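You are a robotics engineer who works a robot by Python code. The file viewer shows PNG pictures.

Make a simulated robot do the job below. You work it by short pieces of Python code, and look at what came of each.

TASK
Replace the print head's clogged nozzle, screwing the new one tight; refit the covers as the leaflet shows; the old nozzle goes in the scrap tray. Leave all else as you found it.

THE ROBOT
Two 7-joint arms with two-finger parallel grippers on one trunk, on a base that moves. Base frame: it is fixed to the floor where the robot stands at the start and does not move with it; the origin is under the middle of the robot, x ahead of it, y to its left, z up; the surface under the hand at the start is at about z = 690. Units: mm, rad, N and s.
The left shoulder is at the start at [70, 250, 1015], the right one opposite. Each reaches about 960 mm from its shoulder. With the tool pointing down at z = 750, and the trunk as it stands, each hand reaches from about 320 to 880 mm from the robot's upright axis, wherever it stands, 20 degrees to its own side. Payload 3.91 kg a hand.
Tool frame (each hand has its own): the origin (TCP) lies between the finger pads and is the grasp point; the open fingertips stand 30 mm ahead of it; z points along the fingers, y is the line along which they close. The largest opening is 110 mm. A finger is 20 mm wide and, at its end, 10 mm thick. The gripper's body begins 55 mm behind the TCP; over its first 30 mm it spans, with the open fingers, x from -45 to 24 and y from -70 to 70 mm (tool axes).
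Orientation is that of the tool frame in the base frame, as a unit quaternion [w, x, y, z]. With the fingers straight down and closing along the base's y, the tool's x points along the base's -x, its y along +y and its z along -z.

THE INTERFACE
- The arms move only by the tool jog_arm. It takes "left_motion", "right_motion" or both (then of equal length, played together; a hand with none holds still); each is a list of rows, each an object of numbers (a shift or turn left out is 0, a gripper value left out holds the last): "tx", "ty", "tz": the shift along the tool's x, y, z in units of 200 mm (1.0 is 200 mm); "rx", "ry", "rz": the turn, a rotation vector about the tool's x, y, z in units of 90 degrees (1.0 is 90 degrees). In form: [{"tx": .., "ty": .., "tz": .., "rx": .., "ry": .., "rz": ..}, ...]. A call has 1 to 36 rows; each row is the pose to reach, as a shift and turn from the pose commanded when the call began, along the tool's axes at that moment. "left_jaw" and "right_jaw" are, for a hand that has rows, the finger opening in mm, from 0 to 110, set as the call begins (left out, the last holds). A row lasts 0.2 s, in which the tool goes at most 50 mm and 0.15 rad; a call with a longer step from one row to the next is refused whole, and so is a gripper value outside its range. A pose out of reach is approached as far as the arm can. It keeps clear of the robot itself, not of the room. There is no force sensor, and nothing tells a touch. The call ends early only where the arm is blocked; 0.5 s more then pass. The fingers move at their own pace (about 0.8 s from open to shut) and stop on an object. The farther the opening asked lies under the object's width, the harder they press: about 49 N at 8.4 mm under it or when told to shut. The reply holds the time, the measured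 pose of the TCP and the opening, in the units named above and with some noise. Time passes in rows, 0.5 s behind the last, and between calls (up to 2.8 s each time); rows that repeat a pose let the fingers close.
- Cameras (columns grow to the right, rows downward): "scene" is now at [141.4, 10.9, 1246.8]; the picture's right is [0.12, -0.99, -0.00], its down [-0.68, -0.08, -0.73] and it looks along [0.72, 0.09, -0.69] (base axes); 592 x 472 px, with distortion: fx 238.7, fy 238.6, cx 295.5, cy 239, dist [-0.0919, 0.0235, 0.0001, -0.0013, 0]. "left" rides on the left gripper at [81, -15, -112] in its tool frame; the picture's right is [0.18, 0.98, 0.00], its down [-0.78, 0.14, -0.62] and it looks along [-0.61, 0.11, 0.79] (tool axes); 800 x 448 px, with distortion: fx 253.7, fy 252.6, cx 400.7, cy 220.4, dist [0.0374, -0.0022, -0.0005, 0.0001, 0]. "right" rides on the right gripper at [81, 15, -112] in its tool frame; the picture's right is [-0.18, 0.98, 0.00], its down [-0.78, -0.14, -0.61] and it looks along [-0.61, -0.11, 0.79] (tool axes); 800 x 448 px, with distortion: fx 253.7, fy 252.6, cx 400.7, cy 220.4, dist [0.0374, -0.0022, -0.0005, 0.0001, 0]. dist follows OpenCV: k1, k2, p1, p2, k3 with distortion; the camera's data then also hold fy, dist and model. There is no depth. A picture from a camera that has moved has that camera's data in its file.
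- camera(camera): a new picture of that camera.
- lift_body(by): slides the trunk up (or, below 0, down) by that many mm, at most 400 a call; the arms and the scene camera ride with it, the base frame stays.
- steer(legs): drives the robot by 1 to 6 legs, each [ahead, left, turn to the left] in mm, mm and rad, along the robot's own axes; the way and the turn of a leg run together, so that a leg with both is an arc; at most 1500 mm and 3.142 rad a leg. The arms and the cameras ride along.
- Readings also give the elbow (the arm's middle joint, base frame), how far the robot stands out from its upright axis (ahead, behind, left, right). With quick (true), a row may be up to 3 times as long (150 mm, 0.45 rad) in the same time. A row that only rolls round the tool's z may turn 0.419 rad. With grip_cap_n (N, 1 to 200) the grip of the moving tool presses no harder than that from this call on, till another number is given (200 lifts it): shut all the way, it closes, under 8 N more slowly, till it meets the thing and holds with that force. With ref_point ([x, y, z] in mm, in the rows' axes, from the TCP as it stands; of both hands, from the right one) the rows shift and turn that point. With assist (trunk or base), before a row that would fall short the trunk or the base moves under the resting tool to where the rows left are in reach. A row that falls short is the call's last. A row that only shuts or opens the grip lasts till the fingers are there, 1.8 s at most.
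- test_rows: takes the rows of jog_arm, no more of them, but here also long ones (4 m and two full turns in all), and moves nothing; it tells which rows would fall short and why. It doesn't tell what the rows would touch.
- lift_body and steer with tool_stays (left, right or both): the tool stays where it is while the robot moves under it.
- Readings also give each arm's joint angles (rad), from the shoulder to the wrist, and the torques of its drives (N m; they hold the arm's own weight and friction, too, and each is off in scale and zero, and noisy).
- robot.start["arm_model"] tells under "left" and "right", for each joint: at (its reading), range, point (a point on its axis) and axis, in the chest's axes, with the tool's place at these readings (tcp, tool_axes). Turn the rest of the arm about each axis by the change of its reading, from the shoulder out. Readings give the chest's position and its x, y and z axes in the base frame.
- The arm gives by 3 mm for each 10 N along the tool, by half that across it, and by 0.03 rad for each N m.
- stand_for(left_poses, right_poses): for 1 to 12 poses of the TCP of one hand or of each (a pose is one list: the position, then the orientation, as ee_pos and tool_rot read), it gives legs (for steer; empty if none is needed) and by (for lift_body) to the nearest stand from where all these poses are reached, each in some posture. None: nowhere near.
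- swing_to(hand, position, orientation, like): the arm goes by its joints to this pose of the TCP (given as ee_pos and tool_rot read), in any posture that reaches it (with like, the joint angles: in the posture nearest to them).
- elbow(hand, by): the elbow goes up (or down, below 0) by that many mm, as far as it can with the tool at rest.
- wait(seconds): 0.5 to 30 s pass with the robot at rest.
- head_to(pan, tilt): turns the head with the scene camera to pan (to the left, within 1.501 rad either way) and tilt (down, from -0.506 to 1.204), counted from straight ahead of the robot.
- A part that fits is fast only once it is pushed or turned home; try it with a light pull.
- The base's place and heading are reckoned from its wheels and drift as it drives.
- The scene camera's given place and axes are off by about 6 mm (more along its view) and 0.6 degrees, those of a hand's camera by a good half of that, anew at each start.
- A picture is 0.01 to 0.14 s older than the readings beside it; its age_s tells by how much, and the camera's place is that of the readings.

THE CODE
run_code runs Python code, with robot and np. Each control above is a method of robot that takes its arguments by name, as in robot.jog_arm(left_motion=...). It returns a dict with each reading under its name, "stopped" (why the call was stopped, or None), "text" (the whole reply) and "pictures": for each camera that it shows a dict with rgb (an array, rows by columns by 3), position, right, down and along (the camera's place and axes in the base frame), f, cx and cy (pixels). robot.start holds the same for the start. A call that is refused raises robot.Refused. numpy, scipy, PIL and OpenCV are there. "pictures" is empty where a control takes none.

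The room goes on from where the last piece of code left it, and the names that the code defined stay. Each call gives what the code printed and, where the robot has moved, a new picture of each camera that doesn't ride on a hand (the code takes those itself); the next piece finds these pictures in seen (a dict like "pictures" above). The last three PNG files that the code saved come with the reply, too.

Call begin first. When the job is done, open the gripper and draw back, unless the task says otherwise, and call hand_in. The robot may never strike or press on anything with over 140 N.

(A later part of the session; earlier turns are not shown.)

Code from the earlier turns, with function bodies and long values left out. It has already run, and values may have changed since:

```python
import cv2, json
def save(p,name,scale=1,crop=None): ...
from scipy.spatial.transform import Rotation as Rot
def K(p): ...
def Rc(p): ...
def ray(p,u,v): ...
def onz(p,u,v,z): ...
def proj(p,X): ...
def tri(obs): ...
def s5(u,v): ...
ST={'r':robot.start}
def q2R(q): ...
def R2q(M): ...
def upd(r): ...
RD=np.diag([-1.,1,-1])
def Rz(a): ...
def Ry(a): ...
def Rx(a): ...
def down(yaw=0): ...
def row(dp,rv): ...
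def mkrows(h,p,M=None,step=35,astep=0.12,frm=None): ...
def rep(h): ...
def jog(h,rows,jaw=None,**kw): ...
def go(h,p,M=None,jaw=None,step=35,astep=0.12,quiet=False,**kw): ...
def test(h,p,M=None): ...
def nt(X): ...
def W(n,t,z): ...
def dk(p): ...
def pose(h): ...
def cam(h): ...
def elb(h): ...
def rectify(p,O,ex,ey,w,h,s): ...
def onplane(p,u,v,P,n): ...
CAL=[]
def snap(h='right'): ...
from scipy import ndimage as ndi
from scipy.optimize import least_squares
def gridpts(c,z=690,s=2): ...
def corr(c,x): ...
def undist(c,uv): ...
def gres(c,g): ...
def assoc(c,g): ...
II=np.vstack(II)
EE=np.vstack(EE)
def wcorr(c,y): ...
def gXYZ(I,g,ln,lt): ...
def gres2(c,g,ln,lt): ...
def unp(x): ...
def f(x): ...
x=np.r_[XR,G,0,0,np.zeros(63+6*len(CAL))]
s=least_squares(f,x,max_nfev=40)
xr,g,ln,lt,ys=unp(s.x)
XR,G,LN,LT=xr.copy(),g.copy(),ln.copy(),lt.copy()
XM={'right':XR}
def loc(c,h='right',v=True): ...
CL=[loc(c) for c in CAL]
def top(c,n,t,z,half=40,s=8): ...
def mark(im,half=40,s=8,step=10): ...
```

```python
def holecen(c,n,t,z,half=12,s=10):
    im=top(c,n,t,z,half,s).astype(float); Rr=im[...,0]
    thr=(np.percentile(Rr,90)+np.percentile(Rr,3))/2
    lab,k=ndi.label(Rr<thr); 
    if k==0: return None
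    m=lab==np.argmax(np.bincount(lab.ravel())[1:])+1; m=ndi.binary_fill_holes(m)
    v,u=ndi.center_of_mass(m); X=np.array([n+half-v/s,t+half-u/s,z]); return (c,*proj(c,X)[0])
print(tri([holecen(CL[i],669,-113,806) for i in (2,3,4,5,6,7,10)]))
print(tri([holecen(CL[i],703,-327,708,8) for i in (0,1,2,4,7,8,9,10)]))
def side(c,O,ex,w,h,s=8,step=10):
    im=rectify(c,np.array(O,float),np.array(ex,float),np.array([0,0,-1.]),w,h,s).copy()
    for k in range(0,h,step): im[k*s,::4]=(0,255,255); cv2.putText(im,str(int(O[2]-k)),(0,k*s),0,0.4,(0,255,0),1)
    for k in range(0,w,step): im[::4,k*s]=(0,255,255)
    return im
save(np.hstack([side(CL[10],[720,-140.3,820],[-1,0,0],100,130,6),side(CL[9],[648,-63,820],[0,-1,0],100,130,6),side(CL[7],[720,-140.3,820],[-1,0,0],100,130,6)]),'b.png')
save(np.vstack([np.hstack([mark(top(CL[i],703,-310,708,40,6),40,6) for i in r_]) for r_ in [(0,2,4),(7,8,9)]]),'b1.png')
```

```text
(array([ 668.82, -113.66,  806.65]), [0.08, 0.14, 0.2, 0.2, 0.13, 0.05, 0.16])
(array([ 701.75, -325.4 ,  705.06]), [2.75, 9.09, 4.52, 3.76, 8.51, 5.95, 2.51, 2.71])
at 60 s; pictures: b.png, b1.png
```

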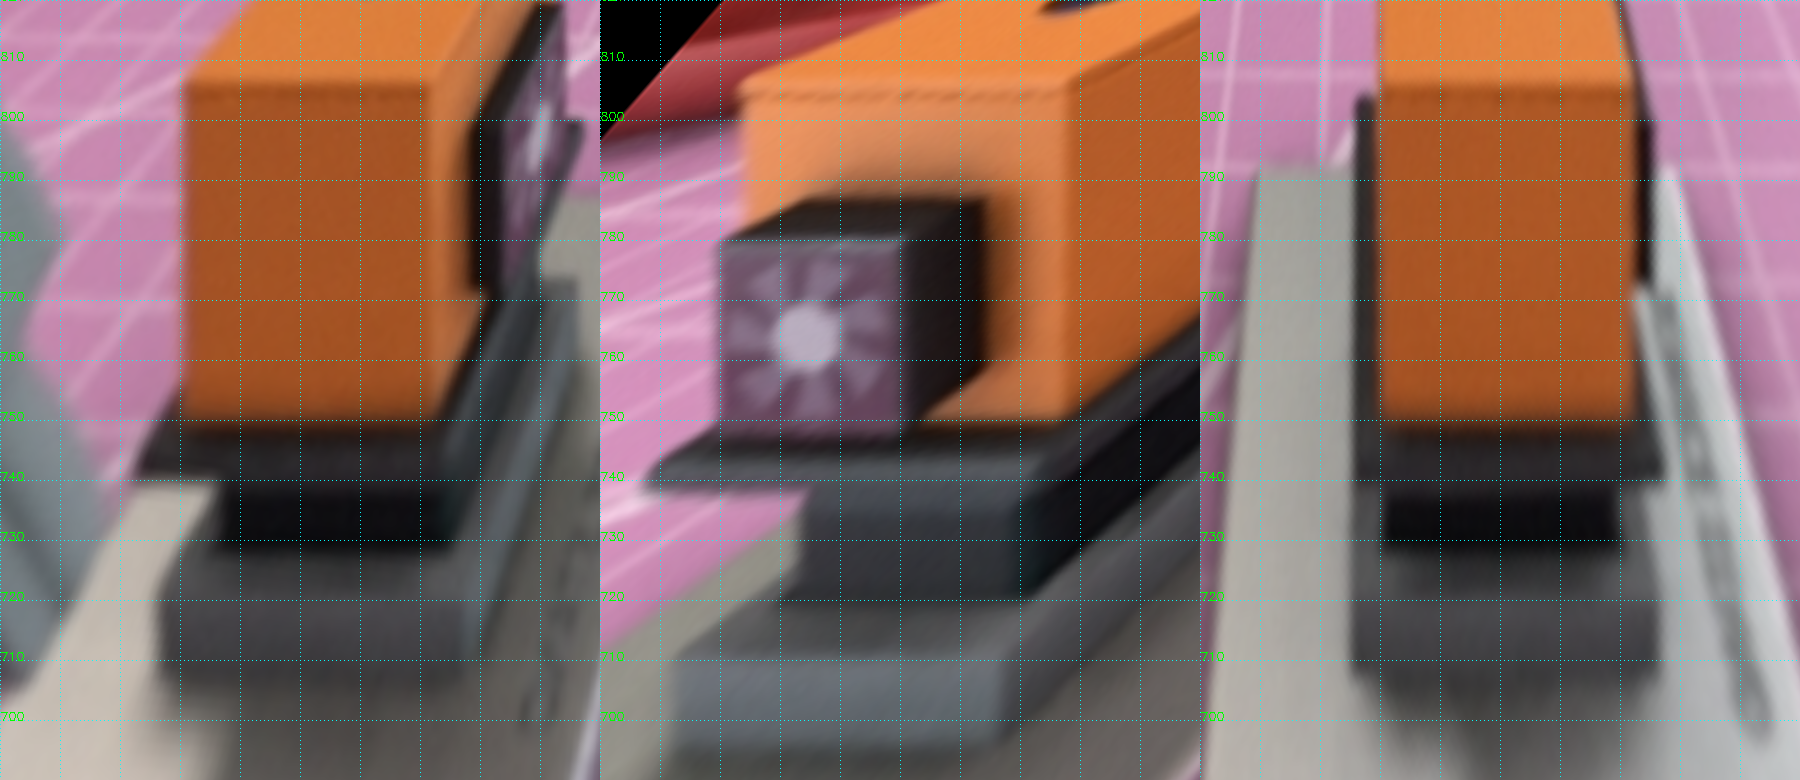

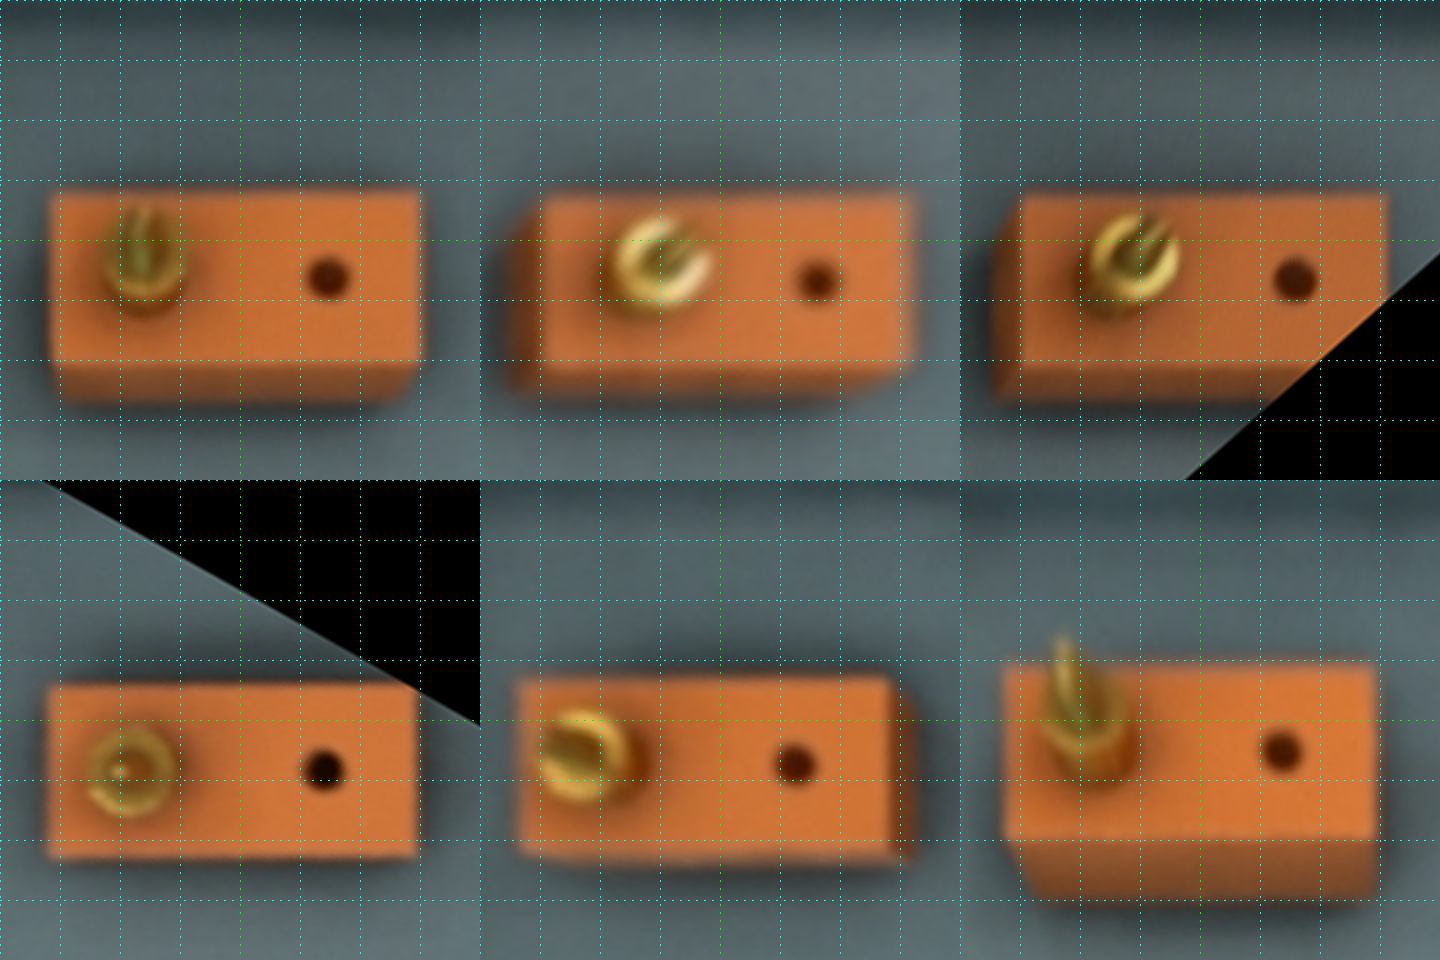

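```python
print(tri([holecen(CL[i],695,-324.5,713,7) for i in (0,1,2,4,7,8,9,10)]))
go('right',[580,-340,800],Ry(-35)@down(0))
c=loc(snap()); RN1=c; save(c,'r.png',2)
CALL=[]
for p,Mm in [([660,150,830],Ry(-30)@down(0)),([680,130,830],down(0)),([680,130,850],down(60)),([680,130,850],down(-60)),([660,100,850],down(-130)),([660,80,850],Rx(-25)@down(-90))]:
    go('left',p,Mm); upd(robot.wait(seconds=0.5)); CALL.append(snap('left'))
ims=[c['rgb'] for c in CALL]
save(np.vstack([np.hstack(ims[i:i+2]) for i in range(0,6,2)]),'b.png',1)
```

```text
(array([ 694.68, -324.05,  711.81]), [0.05, 0.1, 0.06, 0.13, 0.17, 0.05, 0.08, 0.12])
right p [ 579.96 -338.02  799.3 ] z-axis [0.57, -0.0, -0.822] yaw -0.2 w 109.9 q [1.527, 1.005, -1.785, 2.517, 0.735, -1.445, 1.614] t 61.8
loc n=73 med=0.06 y [ 0.29 -0.47 -1.24  1.36  0.53  1.22] tcp [ 580.26 -338.49  798.06]
left p [660.88 149.51 830.2 ] z-axis [0.496, 0.004, -0.868] yaw -0.0 w 110.0 q [1.183, 1.101, -1.216, 2.264, 0.969, -1.456, 1.121] t 63.9
left p [679.1  132.39 831.5 ] z-axis [0.006, -0.003, -1.0] yaw 0.1 w 110.0 q [1.278, 0.892, -1.201, 1.923, 1.44, -1.758, 0.983] t 65.9
left p [680.31 127.71 849.2 ] z-axis [-0.002, 0.004, -1.0] yaw 59.8 w 110.0 q [1.316, 0.876, -1.187, 1.915, 1.475, -1.801, 2.039] t 68.5
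left p [678.7  131.68 850.4 ] z-axis [-0.002, -0.003, -1.0] yaw -60.0 w 110.0 q [1.339, 0.895, -1.225, 1.916, 1.489, -1.768, -0.059] t 72.9
left p [660.7   98.86 848.2 ] z-axis [0.004, 0.001, -1.0] yaw -130.4 w 110.0 q [1.358, 0.85, -1.258, 1.981, 1.492, -1.763, -1.178] t 76.1
left p [659.8   80.03 852.1 ] z-axis [-0.003, -0.423, -0.906] yaw -89.8 w 110.0 q [1.194, 0.96, -1.093, 1.974, 1.689, -1.445, -0.611] t 78.3
at 79 s; pictures: scene, r.png, b.png
```

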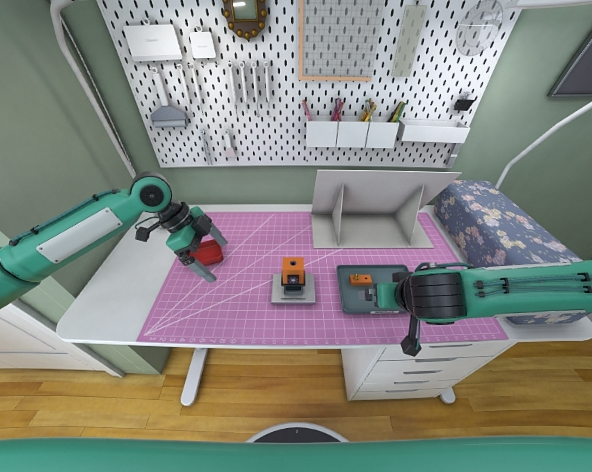

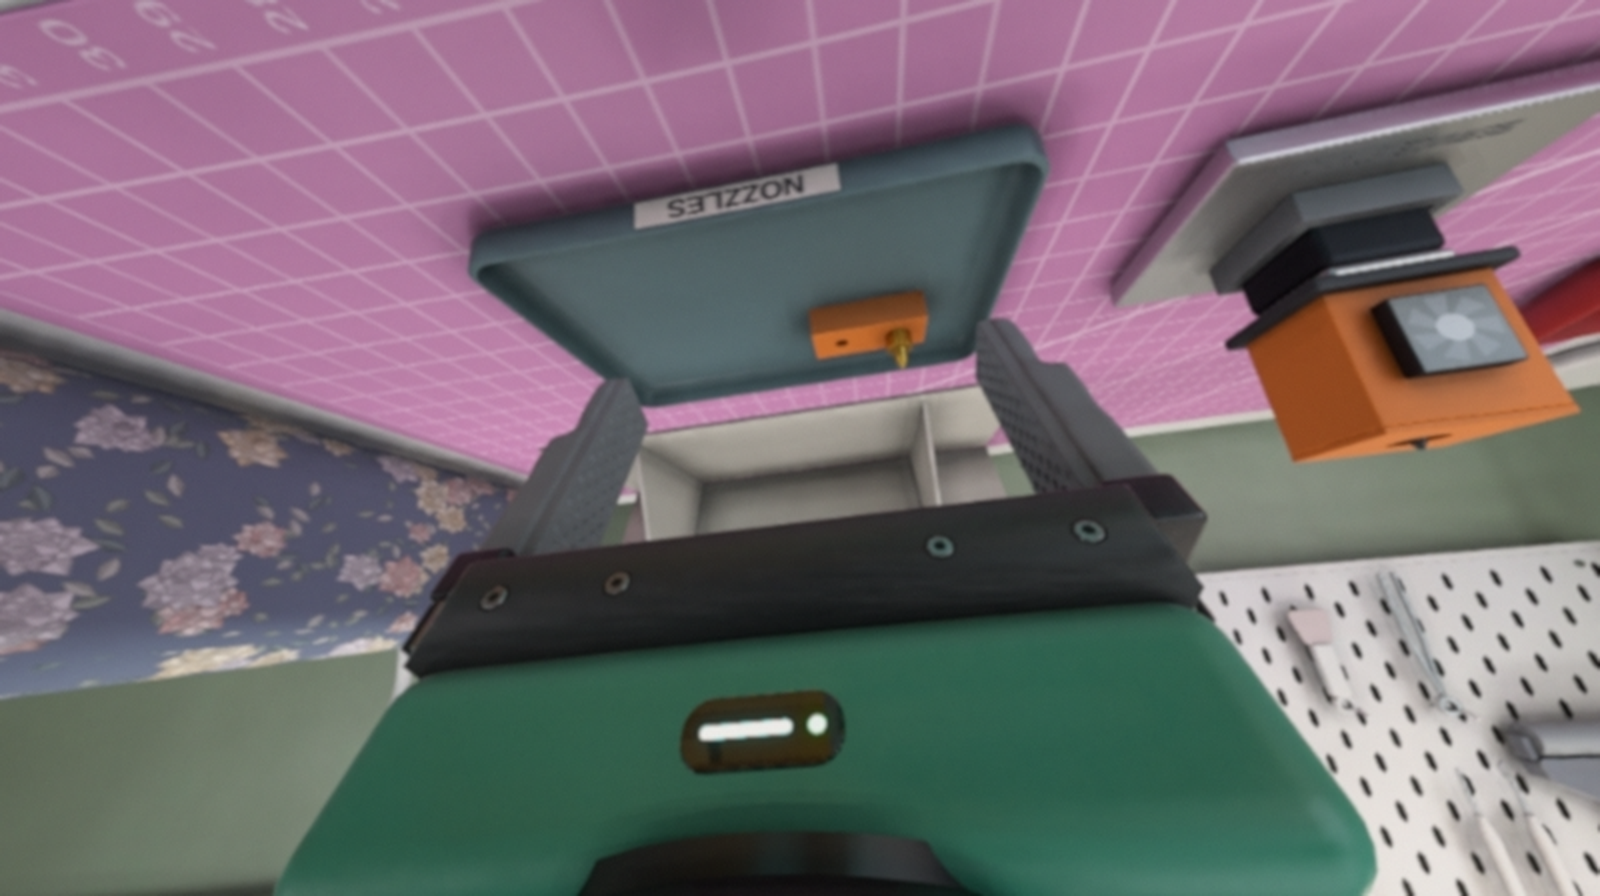

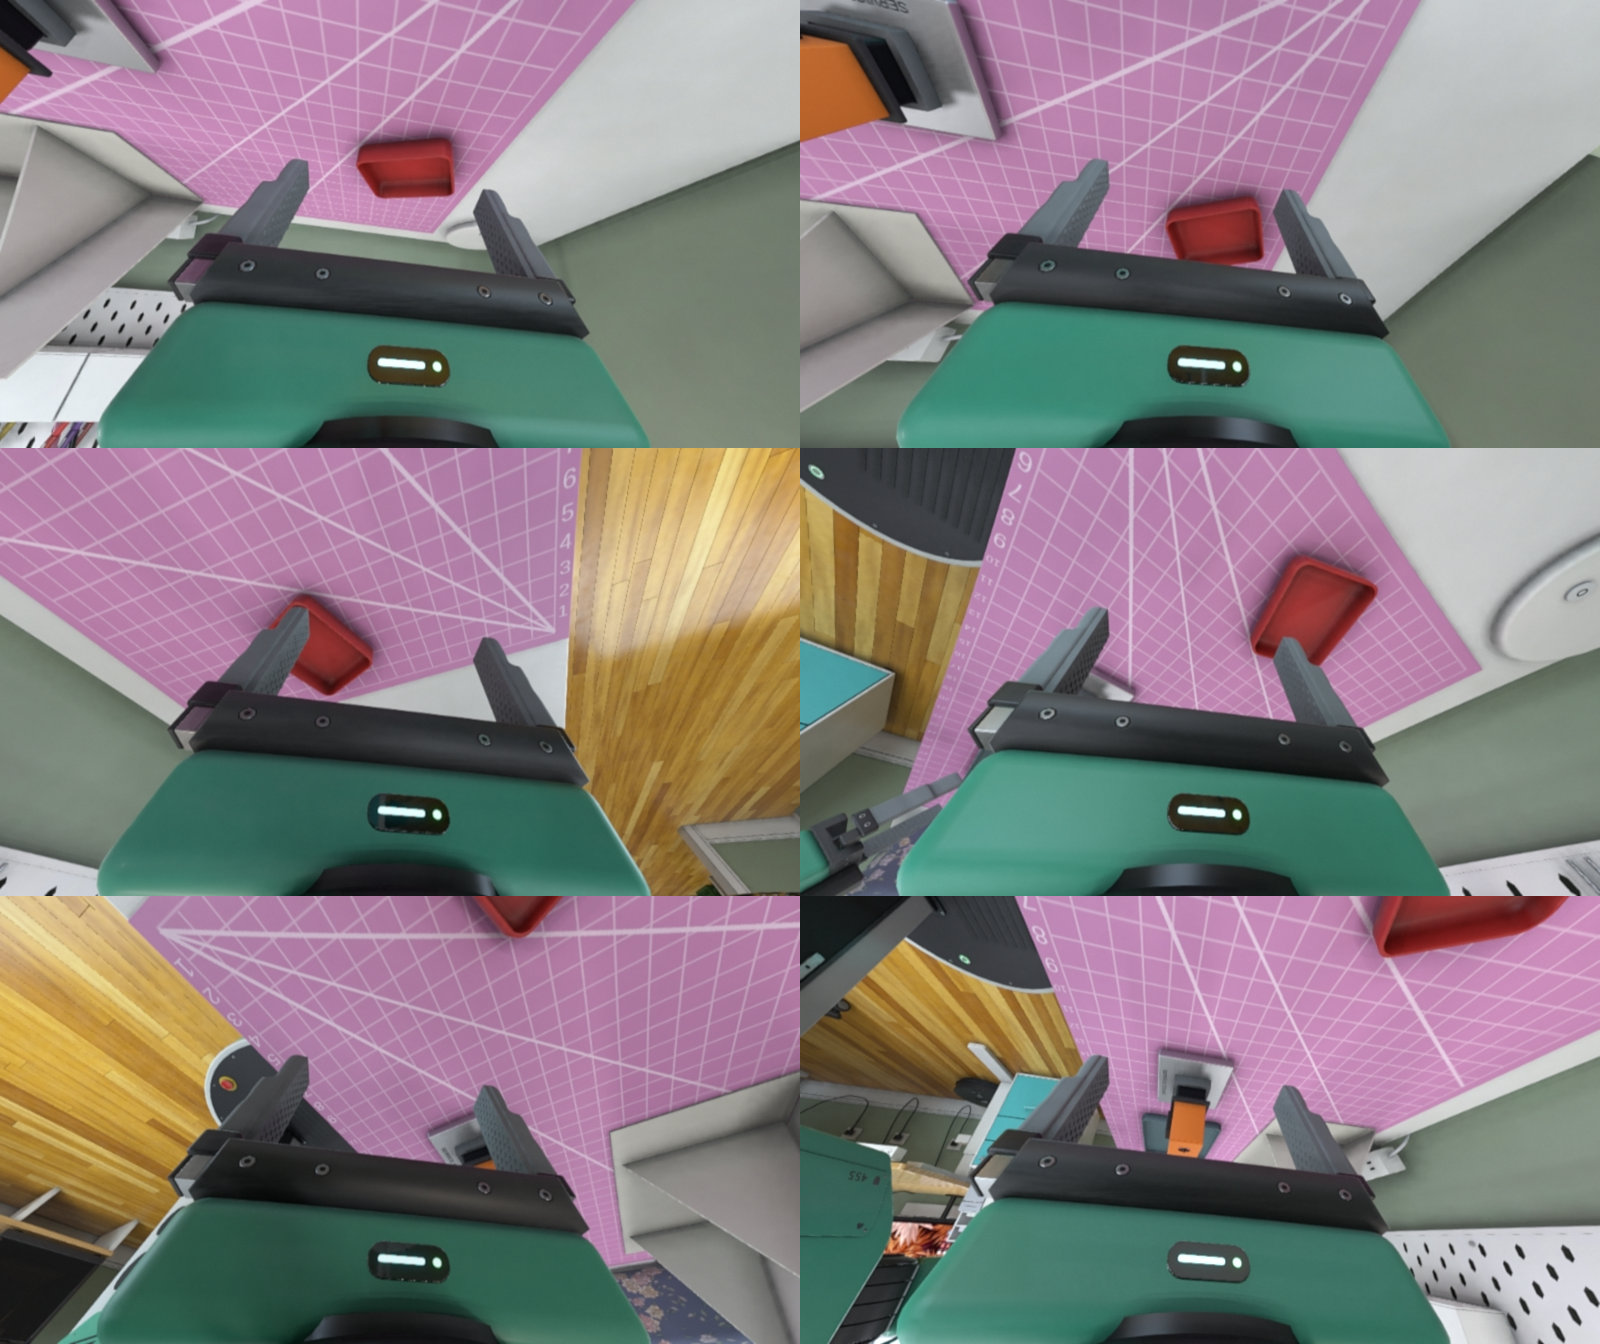

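```python
for c in CALL:
    X,uv=gridpts(c,692); c['gn']=undist(c,uv)
def f(x): return np.concatenate([gres(corr(c,x[:6]),G).ravel() for c in CALL])
x=np.zeros(6)
for sc in (3,1.5,0.7): x=least_squares(f,x,loss='cauchy',f_scale=sc).x
print(x)
for c in CALL:
    I,E=assoc(corr(c,x),G); c['I']=I; c['ok']=(np.abs(E).max(1)<3)&(I[:,0]>=-7)&(I[:,0]<14)&(I[:,1]>=-18)&(I[:,1]<16)
def f(x):
    ys=x[6:].reshape(-1,6)
    r=np.concatenate([gres2(corr(wcorr(c,y),x[:6]),G,LN,LT) for c,y in zip(CALL,ys)])
    return np.r_[np.sign(r)*np.sqrt(np.log1p((r/0.3)**2)),(ys/[.5,.5,.5,1.5,1.5,1.5]).ravel()]
s=least_squares(f,np.r_[x,np.zeros(36)]); print(s.x[:6]); print(s.x[6:].reshape(-1,6)); XM['left']=s.x[:6]
LLc=[loc(c,'left') for c in CALL]
HX=np.array([668.8,-113.7])
ML=Rx(-50)@down(-90)
test('left',[665,70,790],ML)
go('left',[665,70,790],ML)
go('right',[600,-300,870],down(0))
go('right',[HX[0],HX[1],860],down(0),jaw=80)
c=loc(snap()); save(c,'r.png',1.5)
cl=loc(snap('left'),'left'); save(cl,'l.png',1.5)
```

```text
[ 4.11 -5.06 -3.03 -9.13  2.89  0.49]
[ 2.97 -3.06 -4.47 -4.77  5.06  1.27]
[[-1.7   1.86 -0.02  2.12  0.91  0.43]
 [ 0.81  0.99 -0.43 -1.4   0.56  0.36]
 [-0.68  2.66 -0.66  0.04  0.06 -1.  ]
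 [-1.53  0.8   0.06  0.17  0.8   1.29]
 [-2.19  1.1  -0.43  0.22  1.08 -0.43]
 [-1.47  0.62  0.43 -1.45 -0.6   0.73]]
loc n=106 med=0.07 y [-1.72  1.87  0.01  2.12  1.03  0.44] tcp [659.16 151.39 830.21]
loc n=97 med=0.05 y [ 0.91  1.06 -0.48 -1.86  1.14  0.3 ] tcp [680.29 132.97 831.02]
loc n=108 med=0.05 y [-0.68  2.89 -0.75 -1.27  0.04 -1.09] tcp [679.7  130.48 848.45]
loc n=121 med=0.03 y [-1.61  0.86  0.   -0.23  0.38  1.37] tcp [677.21 132.61 850.3 ]
loc n=169 med=0.04 y [-2.23  1.11 -0.48  0.09  0.91 -0.39] tcp [658.4  100.1  847.82]
loc n=158 med=0.05 y [-1.5   0.66  0.42 -1.64 -0.7   0.75] tcp [660.31  81.59 852.62]
every row is in reach
left p [662.51  70.58 789.5 ] z-axis [0.006, -0.768, -0.64] yaw -90.2 w 110.0 q [0.913, 1.033, -1.021, 1.904, 1.937, -1.054, -0.967] t 80.1
right p [ 597.18 -299.7   870.3 ] z-axis [-0.0, -0.002, -1.0] yaw 0.1 w 109.9 q [1.698, 0.82, -1.599, 2.154, 1.676, -1.58, 1.333] t 81.8
right p [ 670.8 -115.5  858.9] z-axis [0.003, 0.004, -1.0] yaw 0.1 w 79.9 q [1.658, 0.309, -1.604, 1.724, 1.644, -1.546, 1.415] t 83.6
loc n=136 med=0.05 y [ 0.51  0.09  0.27 -0.84  0.11  1.4 ] tcp [ 671.31 -115.41  859.17]
loc n=116 med=0.05 y [-2.48  0.34  0.04  0.11 -2.07  1.47] tcp [659.74  71.01 789.64]
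at 84 s; pictures: scene, r.png, l.png
```

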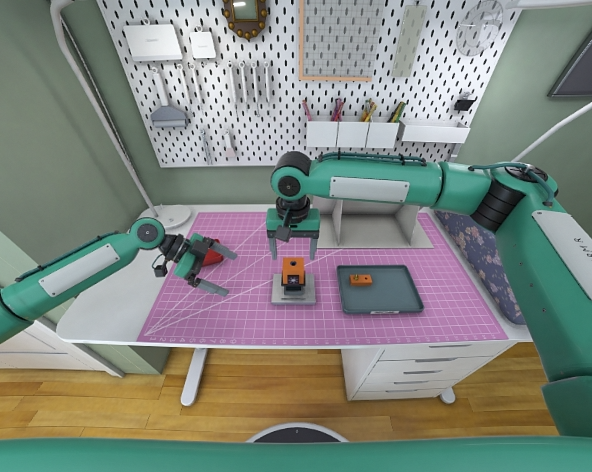

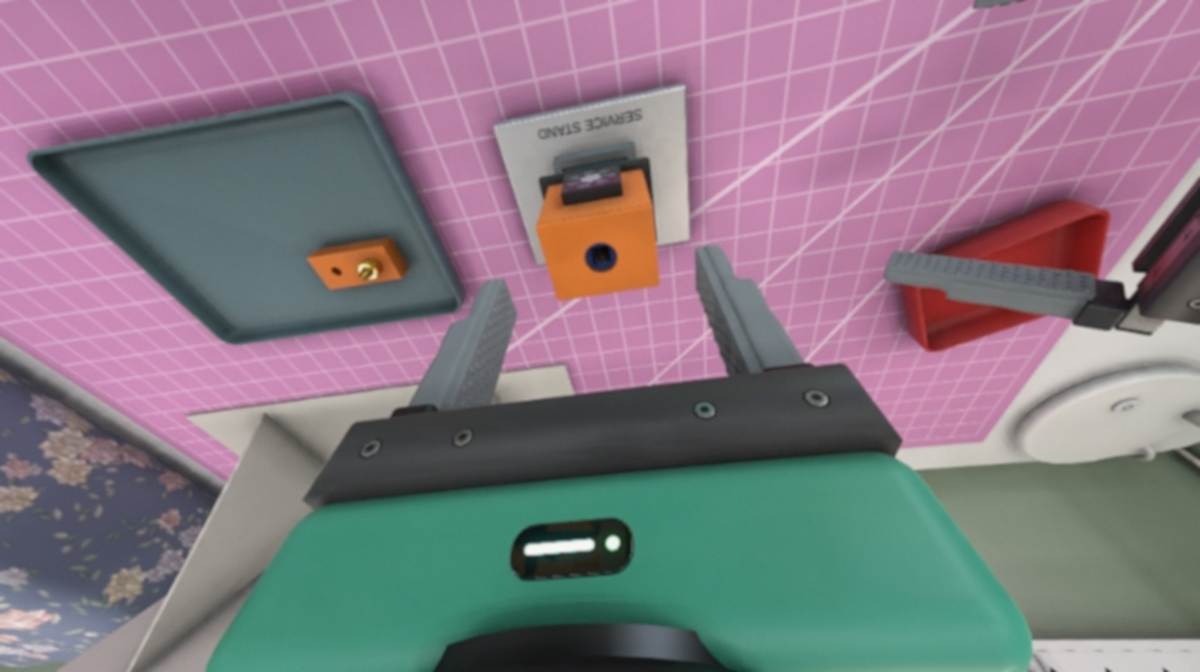

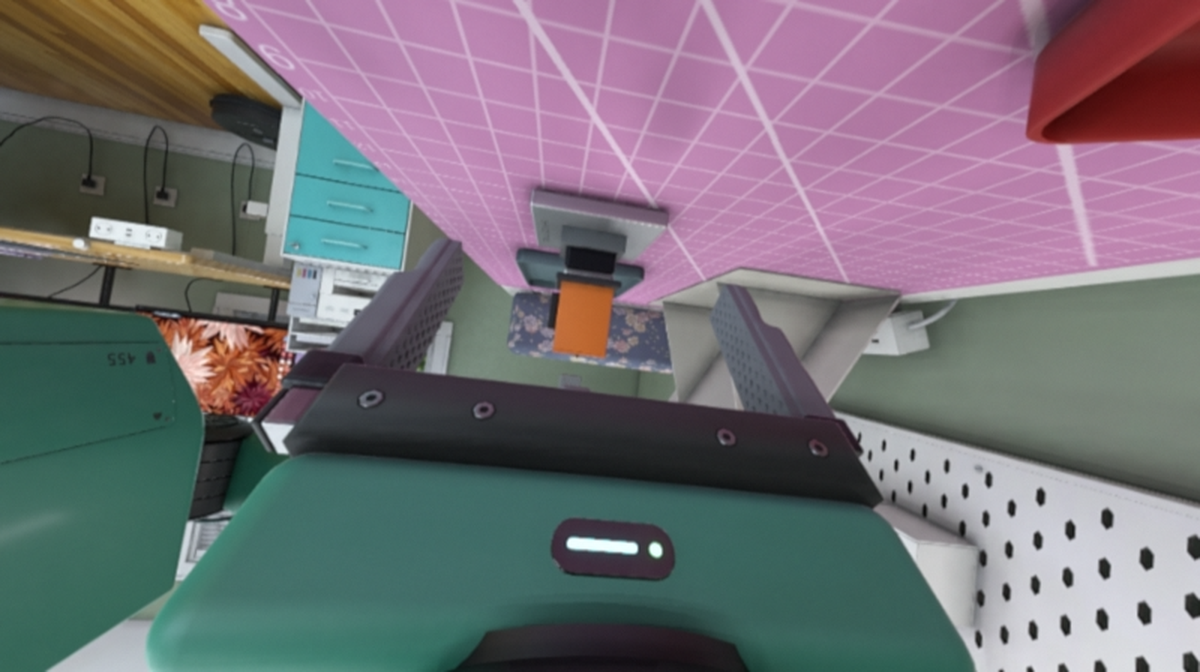

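```python
ML=Rx(-60)@down(-90)
go('left',[665,10,795],ML)
def rel(h,d,yaw=0,jaw=None,n=None,step=20,hold=0,**kw):
    p,Mm=pose(h); dp=Mm.T@np.array(d,float); rv=Mm.T@np.array([0,0,np.radians(yaw)])
    n=n or int(max(1,np.ceil(np.linalg.norm(dp)/step),np.ceil(abs(np.radians(yaw))/0.14)))
    rows=[row(dp*i/n,rv*i/n) for i in range(1,n+1)]; rows+=[rows[-1]]*hold
    return jog(h,rows,jaw,**kw)
def look(h='right',v=True): return loc(snap(h),h,v)
def servo(h,p,M=None,tol=0.3,it=3,keepz=False):
    for i in range(it+1):
        c=look(h,False); e=np.array(p,float)-c['tp']
        if keepz: e[2]=0
        a=Rot.from_matrix(c['tR'].T@M).as_rotvec() if M is not None else np.zeros(3)
        if (np.linalg.norm(e)<tol and np.linalg.norm(a)<0.004) or i==it: break
        n=int(max(1,np.ceil(np.linalg.norm(e)/15)))
        jog(h,[row(c['tR'].T@e*k/n,a*k/n) for k in range(1,n+1)]+[row(c['tR'].T@e,a)])
    Mm=c['tR']; print('servo',h,i,'tcp',c['tp'],'zax',np.round(Mm[:,2],4).tolist(),'yaw %.2f'%np.degrees(np.arctan2(-Mm[1,0],-Mm[0,0])),'y',c.get('y'))
    return c
def sideview(cl,s=10,n0=None,z0=850,w=100,h=110):
    return side(cl,[HX[0]+w/2,HX[1],z0],[-1,0,0],w,h,s)
servo('right',[*HX,845],down(0))
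rel('right',[0,0,-47],step=12)
c=servo('right',[*HX,798],down(0))
cl=look('left'); save(sideview(cl,8),'l.png'); save(c,'r.png',1.5)
```

```text
left p [665.79  10.59 796.4 ] z-axis [-0.005, -0.866, -0.5] yaw -89.9 w 110.0 q [0.85, 0.922, -0.991, 1.894, 1.979, -0.951, -0.983] t 84.5
servo right 3 tcp [ 667.49 -112.18  845.85] zax [-0.0001, -0.0022, -1.0] yaw -0.30 y [-0.94  0.6   0.75 -0.26 -0.12 -1.07]
servo right 3 tcp [ 668.68 -115.76  797.45] zax [0.0033, -0.005, -1.0] yaw -0.07 y [-0.64  0.58 -0.75 -0.53  0.17 -0.95]
loc n=74 med=0.05 y [-2.34  1.69  0.37 -1.36 -2.28  0.99] tcp [663.41  12.5  796.87]
at 89 s; pictures: scene, l.png, r.png
```

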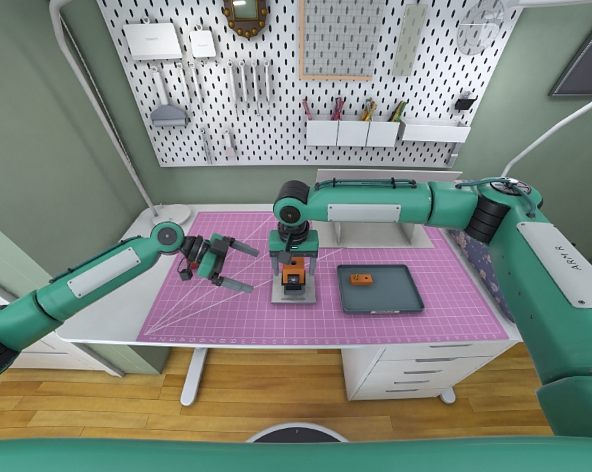

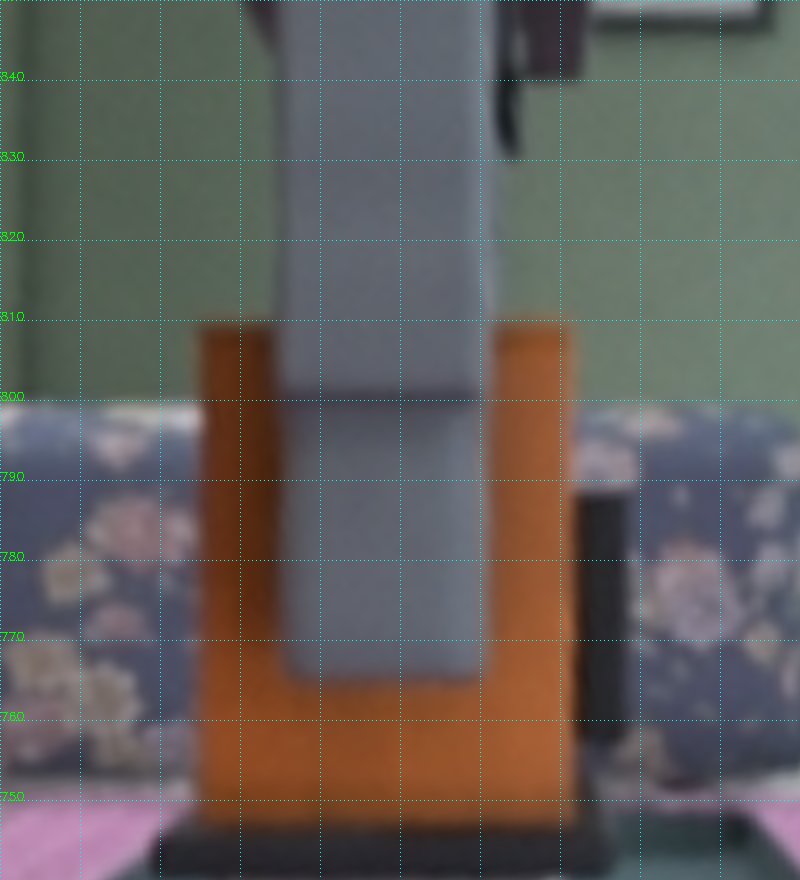

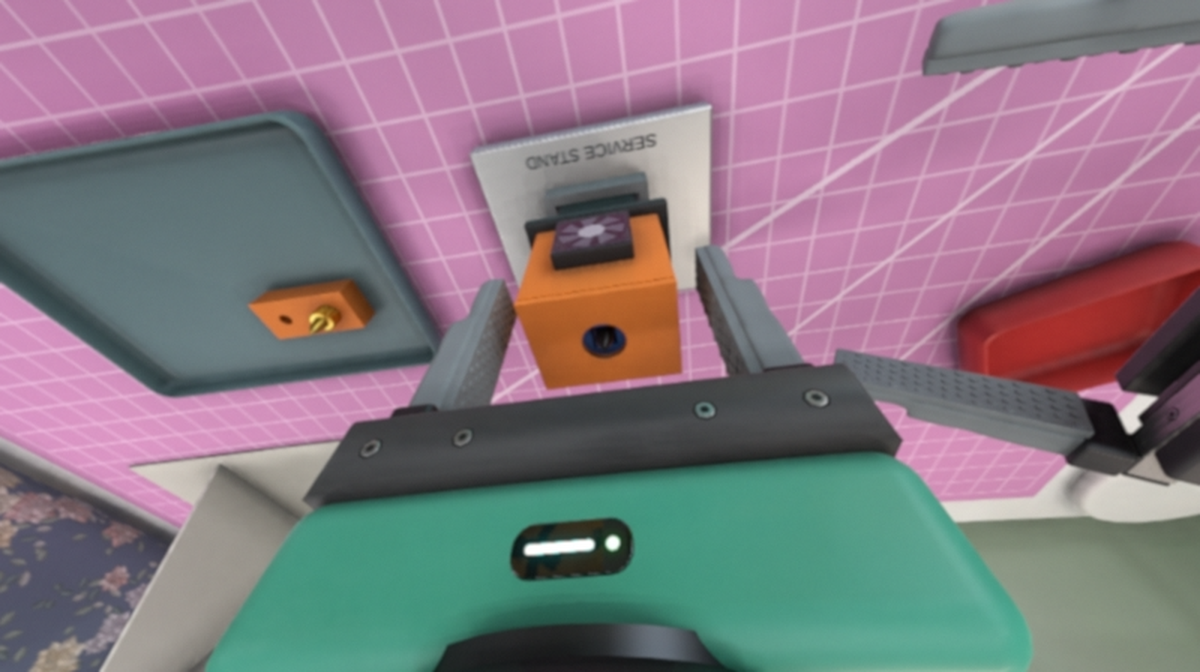

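```python
rel('right',[0,0,50],step=15)
c0=look('right',False); print(c0['tp'])
def ang(c): Mm=c['tR']; return np.array([Mm[0,2],Mm[1,2],np.arctan2(-Mm[1,0],-Mm[0,0])])*1000
prev=c0
for d in [[0,0,0],[0,0,0],[0,0,0],[0,1,0],[0,1,0],[0,1,0],[0,-1,0],[0,-1,0],[0,-1,0],[1,0,0],[1,0,0],[-1,0,0],[-1,0,0],[0,0,-1],[0,0,-1],[0,0,1]]:
    rel('right',d,hold=1); c=look('right',False)
    print(d,'true',c['tp']-prev['tp'],'read',c['tp0']-prev['tp0'],'cum',c['tp']-c0['tp'],ang(c),ST['r']['chest position']); prev=c
```

```text
[ 666.61 -116.24  849.13]
[0, 0, 0] true [ 2.81  0.7  -1.25] read [ 0.74 -0.72 -0.1 ] cum [ 2.81  0.7  -1.25] [ 4.37 -5.84  1.43] [163.9, -84.7, 1022.4]
[0, 0, 0] true [-0.08  0.6   0.05] read [-0.06  0.54  0.  ] cum [ 2.73  1.31 -1.21] [ 4.56 -5.73  1.51] [163.9, -84.6, 1022.4]
[0, 0, 0] true [ 0.01  0.01 -0.04] read [0. 0. 0.] cum [ 2.74  1.31 -1.25] [ 4.51 -5.7   1.53] [163.9, -84.6, 1022.4]
[0, 1, 0] true [-0.9   1.36  0.57] read [-0.72  1.54  0.2 ] cum [ 1.84  2.67 -0.68] [ 3.26 -5.39  1.62] [163.9, -84.6, 1022.4]
[0, 1, 0] true [ 0.55  0.   -0.2 ] read [ 1.54  0.72 -0.5 ] cum [ 2.39  2.67 -0.88] [ 2.36 -4.74  1.8 ] [163.9, -84.6, 1022.4]
[0, 1, 0] true [-1.66 -0.23 -0.03] read [-2.27  0.41  0.4 ] cum [ 0.73  2.45 -0.9 ] [ 3.71 -6.66  0.81] [163.9, -84.6, 1022.4]
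[0, -1, 0] true [ 2.33 -1.19  0.86] read [ 2.01 -1.38  0.3 ] cum [ 3.06  1.26 -0.04] [ 3.97 -6.17  2.76] [164.0, -84.6, 1022.3]
[0, -1, 0] true [0.08 0.02 0.2 ] read [0.  0.  0.2] cum [3.14 1.28 0.16] [ 3.9  -6.27  2.72] [163.9, -84.6, 1022.3]
[0, -1, 0] true [-0.07  0.66  0.22] read [ 0.22 -1.1   0.5 ] cum [3.07 1.94 0.38] [ 3.21 -6.26  2.95] [164.0, -84.7, 1022.3]
[1, 0, 0] true [-0.52 -2.96  0.35] read [ 0.92 -1.18 -0.8 ] cum [ 2.55 -1.02  0.73] [ 2.33 -5.75  1.43] [163.9, -84.6, 1022.3]
[1, 0, 0] true [0.02 0.05 0.01] read [0. 0. 0.] cum [ 2.57 -0.97  0.75] [ 2.17 -5.67  1.54] [163.9, -84.6, 1022.3]
[-1, 0, 0] true [ 0.47  2.62 -2.17] read [ 0.33  1.98 -1.3 ] cum [ 3.04  1.65 -1.42] [ 1.76 -5.65  2.22] [163.9, -84.6, 1022.3]
[-1, 0, 0] true [-1.57 -1.42  0.24] read [-2.41 -0.48  1.  ] cum [ 1.47  0.23 -1.18] [ 2.95 -5.06  0.29] [163.9, -84.6, 1022.3]
[0, 0, -1] true [-0.87  0.9  -1.13] read [-0.19  0.05 -1.2 ] cum [ 0.59  1.13 -2.31] [ 1.28 -4.94  1.13] [163.9, -84.6, 1022.3]
[0, 0, -1] true [ 0.09 -0.03 -0.35] read [-0.54 -0.06 -0.1 ] cum [ 0.69  1.11 -2.66] [ 2.29 -3.73  0.45] [163.9, -84.6, 1022.3]
[0, 0, 1] true [ 0.05 -0.08 -0.33] read [ 0.   0.  -0.2] cum [ 0.73  1.03 -2.99] [ 2.23 -3.63  0.42] [163.9, -84.6, 1022.3]
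at 100 s; pictures: scene
```

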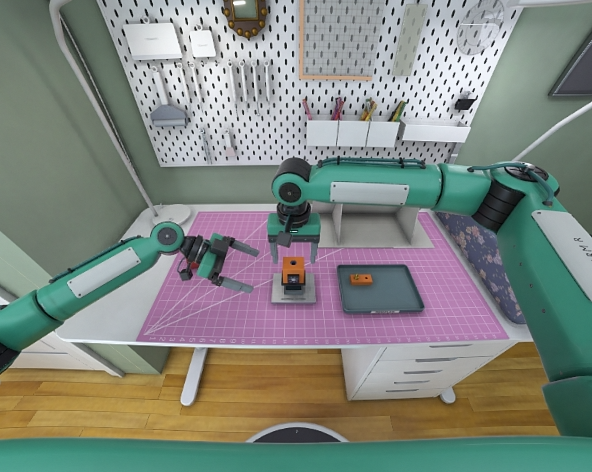

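```python
def path(h,pts,jaw=None,**kw):
    p,Mm=pose(h)
    return jog(h,[row(Mm.T@np.array(q[:3],float),Mm.T@np.array([0,0,np.radians(q[3] if len(q)>3 else 0)])) for q in pts],jaw,**kw)
def show(tag):
    c=look('right',False); print(tag,'true',c['tp'],'read',c['tp0'],ang(c),ST['r']['right_joint angles']); return c
for k in range(3):
    upd(robot.wait(seconds=1)); show('wait')
for k in range(4):
    path('right',[[0,0,10],[0,0,20],[0,0,15],[0,0,10],[0,0,5],[0,0,2],[0,0,0]]); show('vert')
    upd(robot.wait(seconds=1.5)); show('  wait')
for k in range(4):
    path('right',[[-5,-5,5],[-5,-5,5],[-4,-4,4],[-3,-3,3],[-2,-2,2],[-1,-1,1],[0,0,0]]); show('diag')
    upd(robot.wait(seconds=1.5)); show('  wait')
```

```text
wait true [ 667.24 -115.15  846.32] read [ 666.96 -115.9   846.8 ] [ 2.34 -3.65  0.44] [1.663, 0.311, -1.639, 1.733, 1.644, -1.517, 1.415]
wait true [ 667.32 -115.15  846.31] read [ 666.96 -115.9   846.8 ] [ 2.34 -3.7   0.37] [1.663, 0.311, -1.639, 1.733, 1.644, -1.517, 1.415]
wait true [ 667.34 -115.16  846.29] read [ 666.96 -115.9   846.8 ] [ 2.37 -3.71  0.42] [1.663, 0.311, -1.639, 1.733, 1.644, -1.517, 1.415]
vert true [ 666.4  -113.9   846.71] read [ 666.61 -115.29  846.8 ] [ 1.94 -5.77  1.99] [1.658, 0.311, -1.632, 1.733, 1.641, -1.522, 1.417]
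  wait true [ 666.39 -113.95  846.77] read [ 666.58 -115.38  846.9 ] [ 1.95 -5.87  2.  ] [1.658, 0.311, -1.632, 1.733, 1.641, -1.522, 1.417]
vert true [ 666.77 -115.03  845.43] read [ 667.23 -115.66  845.8 ] [ 2.   -4.33  3.12] [1.653, 0.312, -1.627, 1.731, 1.637, -1.529, 1.415]
  wait true [ 666.82 -115.07  845.81] read [ 667.23 -115.66  846.1 ] [ 2.04 -4.22  3.06] [1.653, 0.312, -1.625, 1.731, 1.637, -1.529, 1.415]
vert true [ 667.77 -113.54  845.87] read [ 668.13 -114.25  845.6 ] [ 1.74 -4.14  1.11] [1.646, 0.311, -1.62, 1.731, 1.632, -1.534, 1.417]
  wait true [ 667.78 -113.47  846.07] read [ 668.13 -114.25  845.8 ] [ 1.86 -4.13  1.17] [1.648, 0.311, -1.62, 1.731, 1.632, -1.534, 1.417]
vert true [ 667.6  -116.4   848.43] read [ 667.84 -116.45  848.1 ] [ 1.52 -4.48  1.56] [1.66, 0.314, -1.625, 1.733, 1.644, -1.531, 1.414]
  wait true [ 667.51 -116.26  848.33] read [ 667.77 -116.33  848.1 ] [ 1.63 -4.44  1.57] [1.66, 0.314, -1.625, 1.733, 1.644, -1.531, 1.415]
diag true [ 667.74 -115.86  845.  ] read [ 667.98 -116.7   845.3 ] [ 1.1  -4.32  0.52] [1.655, 0.312, -1.625, 1.731, 1.639, -1.531, 1.414]
  wait true [ 667.58 -115.91  845.18] read [ 667.86 -116.77  845.5 ] [ 1.17 -4.37  0.58] [1.655, 0.312, -1.625, 1.731, 1.639, -1.531, 1.415]
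diag true [ 668.4  -115.36  845.63] read [ 668.71 -115.55  845.7 ] [ 5.18 -4.18  0.27] [1.653, 0.311, -1.621, 1.73, 1.639, -1.534, 1.415]
  wait true [ 668.31 -115.29  845.97] read [ 668.61 -115.52  846.  ] [ 5.14 -4.15  0.33] [1.653, 0.311, -1.621, 1.731, 1.639, -1.534, 1.415]
diag true [ 668.52 -115.34  845.43] read [ 668.81 -115.58  845.5 ] [ 5.21 -4.22  0.25] [1.651, 0.311, -1.62, 1.73, 1.635, -1.536, 1.415]
  wait true [ 668.38 -115.42  845.42] read [ 668.68 -115.65  845.5 ] [ 5.16 -4.21  0.36] [1.651, 0.311, -1.62, 1.731, 1.635, -1.536, 1.415]
diag true [ 668.73 -113.6   846.25] read [ 668.83 -114.34  847.  ] [ 2.42 -4.07  2.07] [1.658, 0.311, -1.628, 1.731, 1.642, -1.527, 1.415]
  wait true [ 668.67 -113.6   846.3 ] read [ 668.71 -114.41  847.1 ] [ 2.51 -4.13  2.1 ] [1.658, 0.311, -1.628, 1.731, 1.642, -1.527, 1.415]
at 129 s; pictures: scene
```

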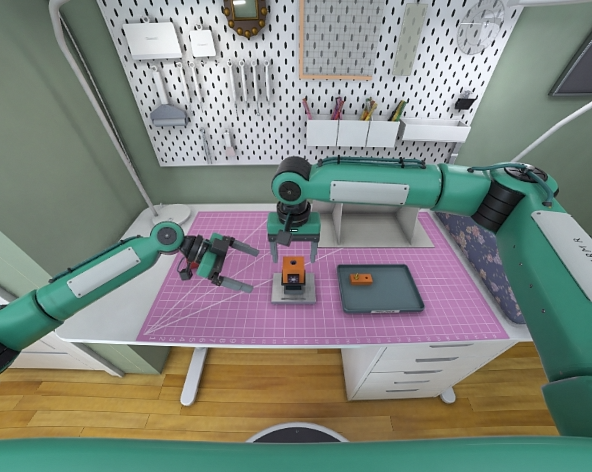

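```python
CMD={}
def frm_ang(a):
    Rr=Rot.from_rotvec([a[1]*1e-3,-a[0]*1e-3,a[2]*1e-3]).as_matrix(); return Rr@RD
CMD['right']=(np.array([667.7,-115.0,846.2]),frm_ang([2.5,-4.4,1.5]))
print(ang({'tR':CMD['right'][1]}))
c=look('left',False); CMD['left']=(c['tp'],c['tR'])
def jog(h,rows,jaw=None,**kw):
    a={h+'_motion':rows}
    if jaw is not None: a[h+'_jaw']=jaw
    r=upd(robot.jog_arm(**a,**kw))
    p,Mm=CMD[h]; w=rows[-1]
    CMD[h]=(p+Mm@np.array([w['tx'],w['ty'],w['tz']])*200, Mm@Rot.from_rotvec(np.array([w['rx'],w['ry'],w['rz']])*np.pi/2).as_matrix())
    if r['stopped']: print(r['text']); CMD[h]=pose(h)
    return r
def rowsfor(h,poses):
    p0,M0=CMD[h]; return [row(M0.T@(np.array(p,float)-p0),Rot.from_matrix(M0.T@Mm).as_rotvec()) for p,Mm in poses]
def go(h,p,M=None,jaw=None,step=30,astep=0.12,quiet=False,hold=0,**kw):
    for k in range(5):
        rows=mkrows(h,p,M,step,astep,CMD[h]); rows+=[rows[-1]]*hold
        r=jog(h,rows[:36],jaw,**kw)
        if len(rows)<=36 or r['stopped']: break
    if not quiet: st(h)
    return r
def st(h='right'):
    p,Mm=pose(h); pc,Mc=CMD[h]; r=ST['r']
    print(h,'cmd',pc,'err',p-pc,'aerr(mrad)',Rot.from_matrix(Mm@Mc.T).as_rotvec()*1e3,'w',r[h+'_width'],'tq',r[h+'_joint torques'])
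def grip(h,w,n=3,**kw):
    r=jog(h,[row(np.zeros(3),np.zeros(3))]*n,w,**kw); st(h); return r
go('right',[*HX,830],down(0)); look()
go('right',[*HX,798],down(0),step=12); look()
grip('right',0,grip_cap_n=30); c=look(); SH_grip=c
save(c,'r.png',1.5)
```

```text
[ 2.5  -4.4   1.51]
right cmd [ 668.8 -113.7  830. ] err [ 1.49 -0.62  0.5 ] aerr(mrad) [8.19 0.92 3.75] w 79.9 tq [27.31, -1.01, 9.46, 3.32, -0.17, 0.37, 0.01]
loc n=106 med=0.05 y [ 0.25  1.23 -0.5   0.69  2.22  0.32] tcp [ 670.54 -113.1   830.  ]
right cmd [ 668.8 -113.7  798. ] err [ 1.36  0.03 -0.4 ] aerr(mrad) [ 7.93 -1.06  3.75] w 79.9 tq [26.44, -1.52, 9.23, 3.41, -0.2, 0.44, -0.1]
loc n=85 med=0.04 y [-1.82  0.52  0.88  0.02  1.17  0.58] tcp [ 668.33 -113.14  798.48]
right cmd [ 668.8 -113.7  798. ] err [ 1.02 -0.08 -0.1 ] aerr(mrad) [10.45  2.63 -4.18] w 53.5 tq [26.75, -1.61, 9.4, 3.39, -0.09, 0.32, -0.02]
loc n=92 med=0.04 y [-0.25  0.54 -0.61 -0.05  0.94  0.25] tcp [ 669.57 -113.24  797.29]
at 132 s; pictures: scene, r.png
```

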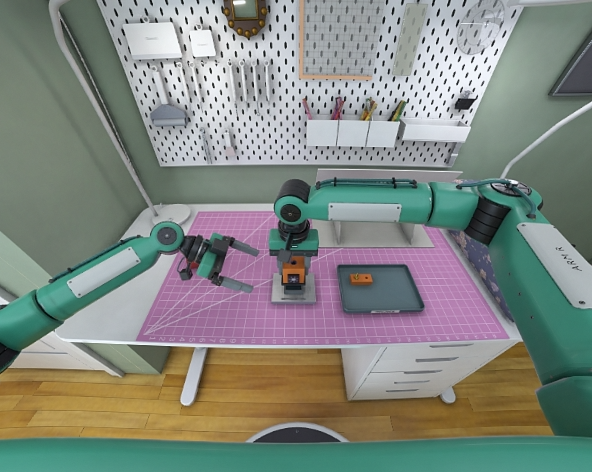

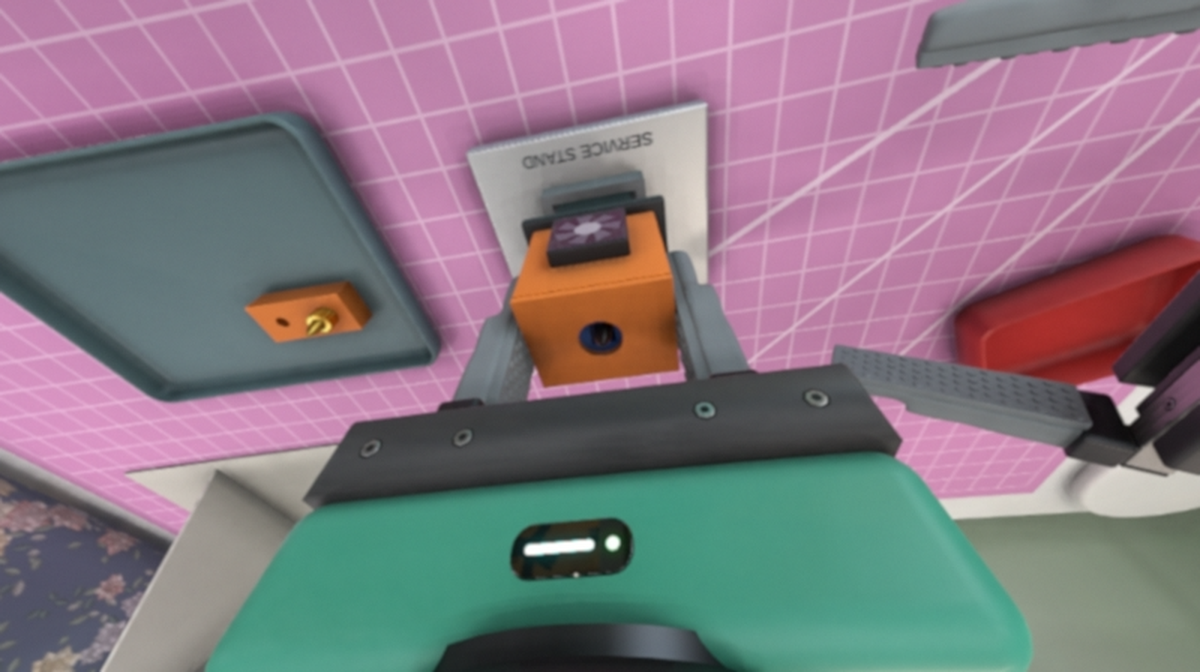

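```python
ims=[]
def sideview(cl,s=5,z0=850,w=140,h=170,t=None):
    return side(cl,[HX[0]+w/2,HX[1] if t is None else t,z0],[-1,0,0],w,h,s)
ims.append(sideview(look('left',False),4))
for z in (802,807):
    go('right',[*HX,z],down(0),step=2); look(); ims.append(sideview(look('left',False),4))
save(np.hstack(ims),'l.png')
```

```text
right cmd [ 668.8 -113.7  802. ] err [-0.18 -1.41  0.6 ] aerr(mrad) [10.45  2.63 -4.18] w 53.5 tq [27.42, -0.79, 9.76, 3.66, -0.06, 0.27, -0.01]
loc n=96 med=0.04 y [-0.3  -1.15 -0.35 -1.71  1.34 -0.67] tcp [ 668.32 -116.26  802.25]
right cmd [ 668.8 -113.7  807. ] err [-0.35 -1.67  0.1 ] aerr(mrad) [10.45  2.63 -4.18] w 53.5 tq [27.05, -1.5, 9.62, 3.57, -0.06, 0.3, -0.05]
loc n=96 med=0.04 y [ 0.49  1.02 -0.47 -1.01  0.94  0.25] tcp [ 668.94 -114.36  806.63]
at 134 s; pictures: scene, l.png
```

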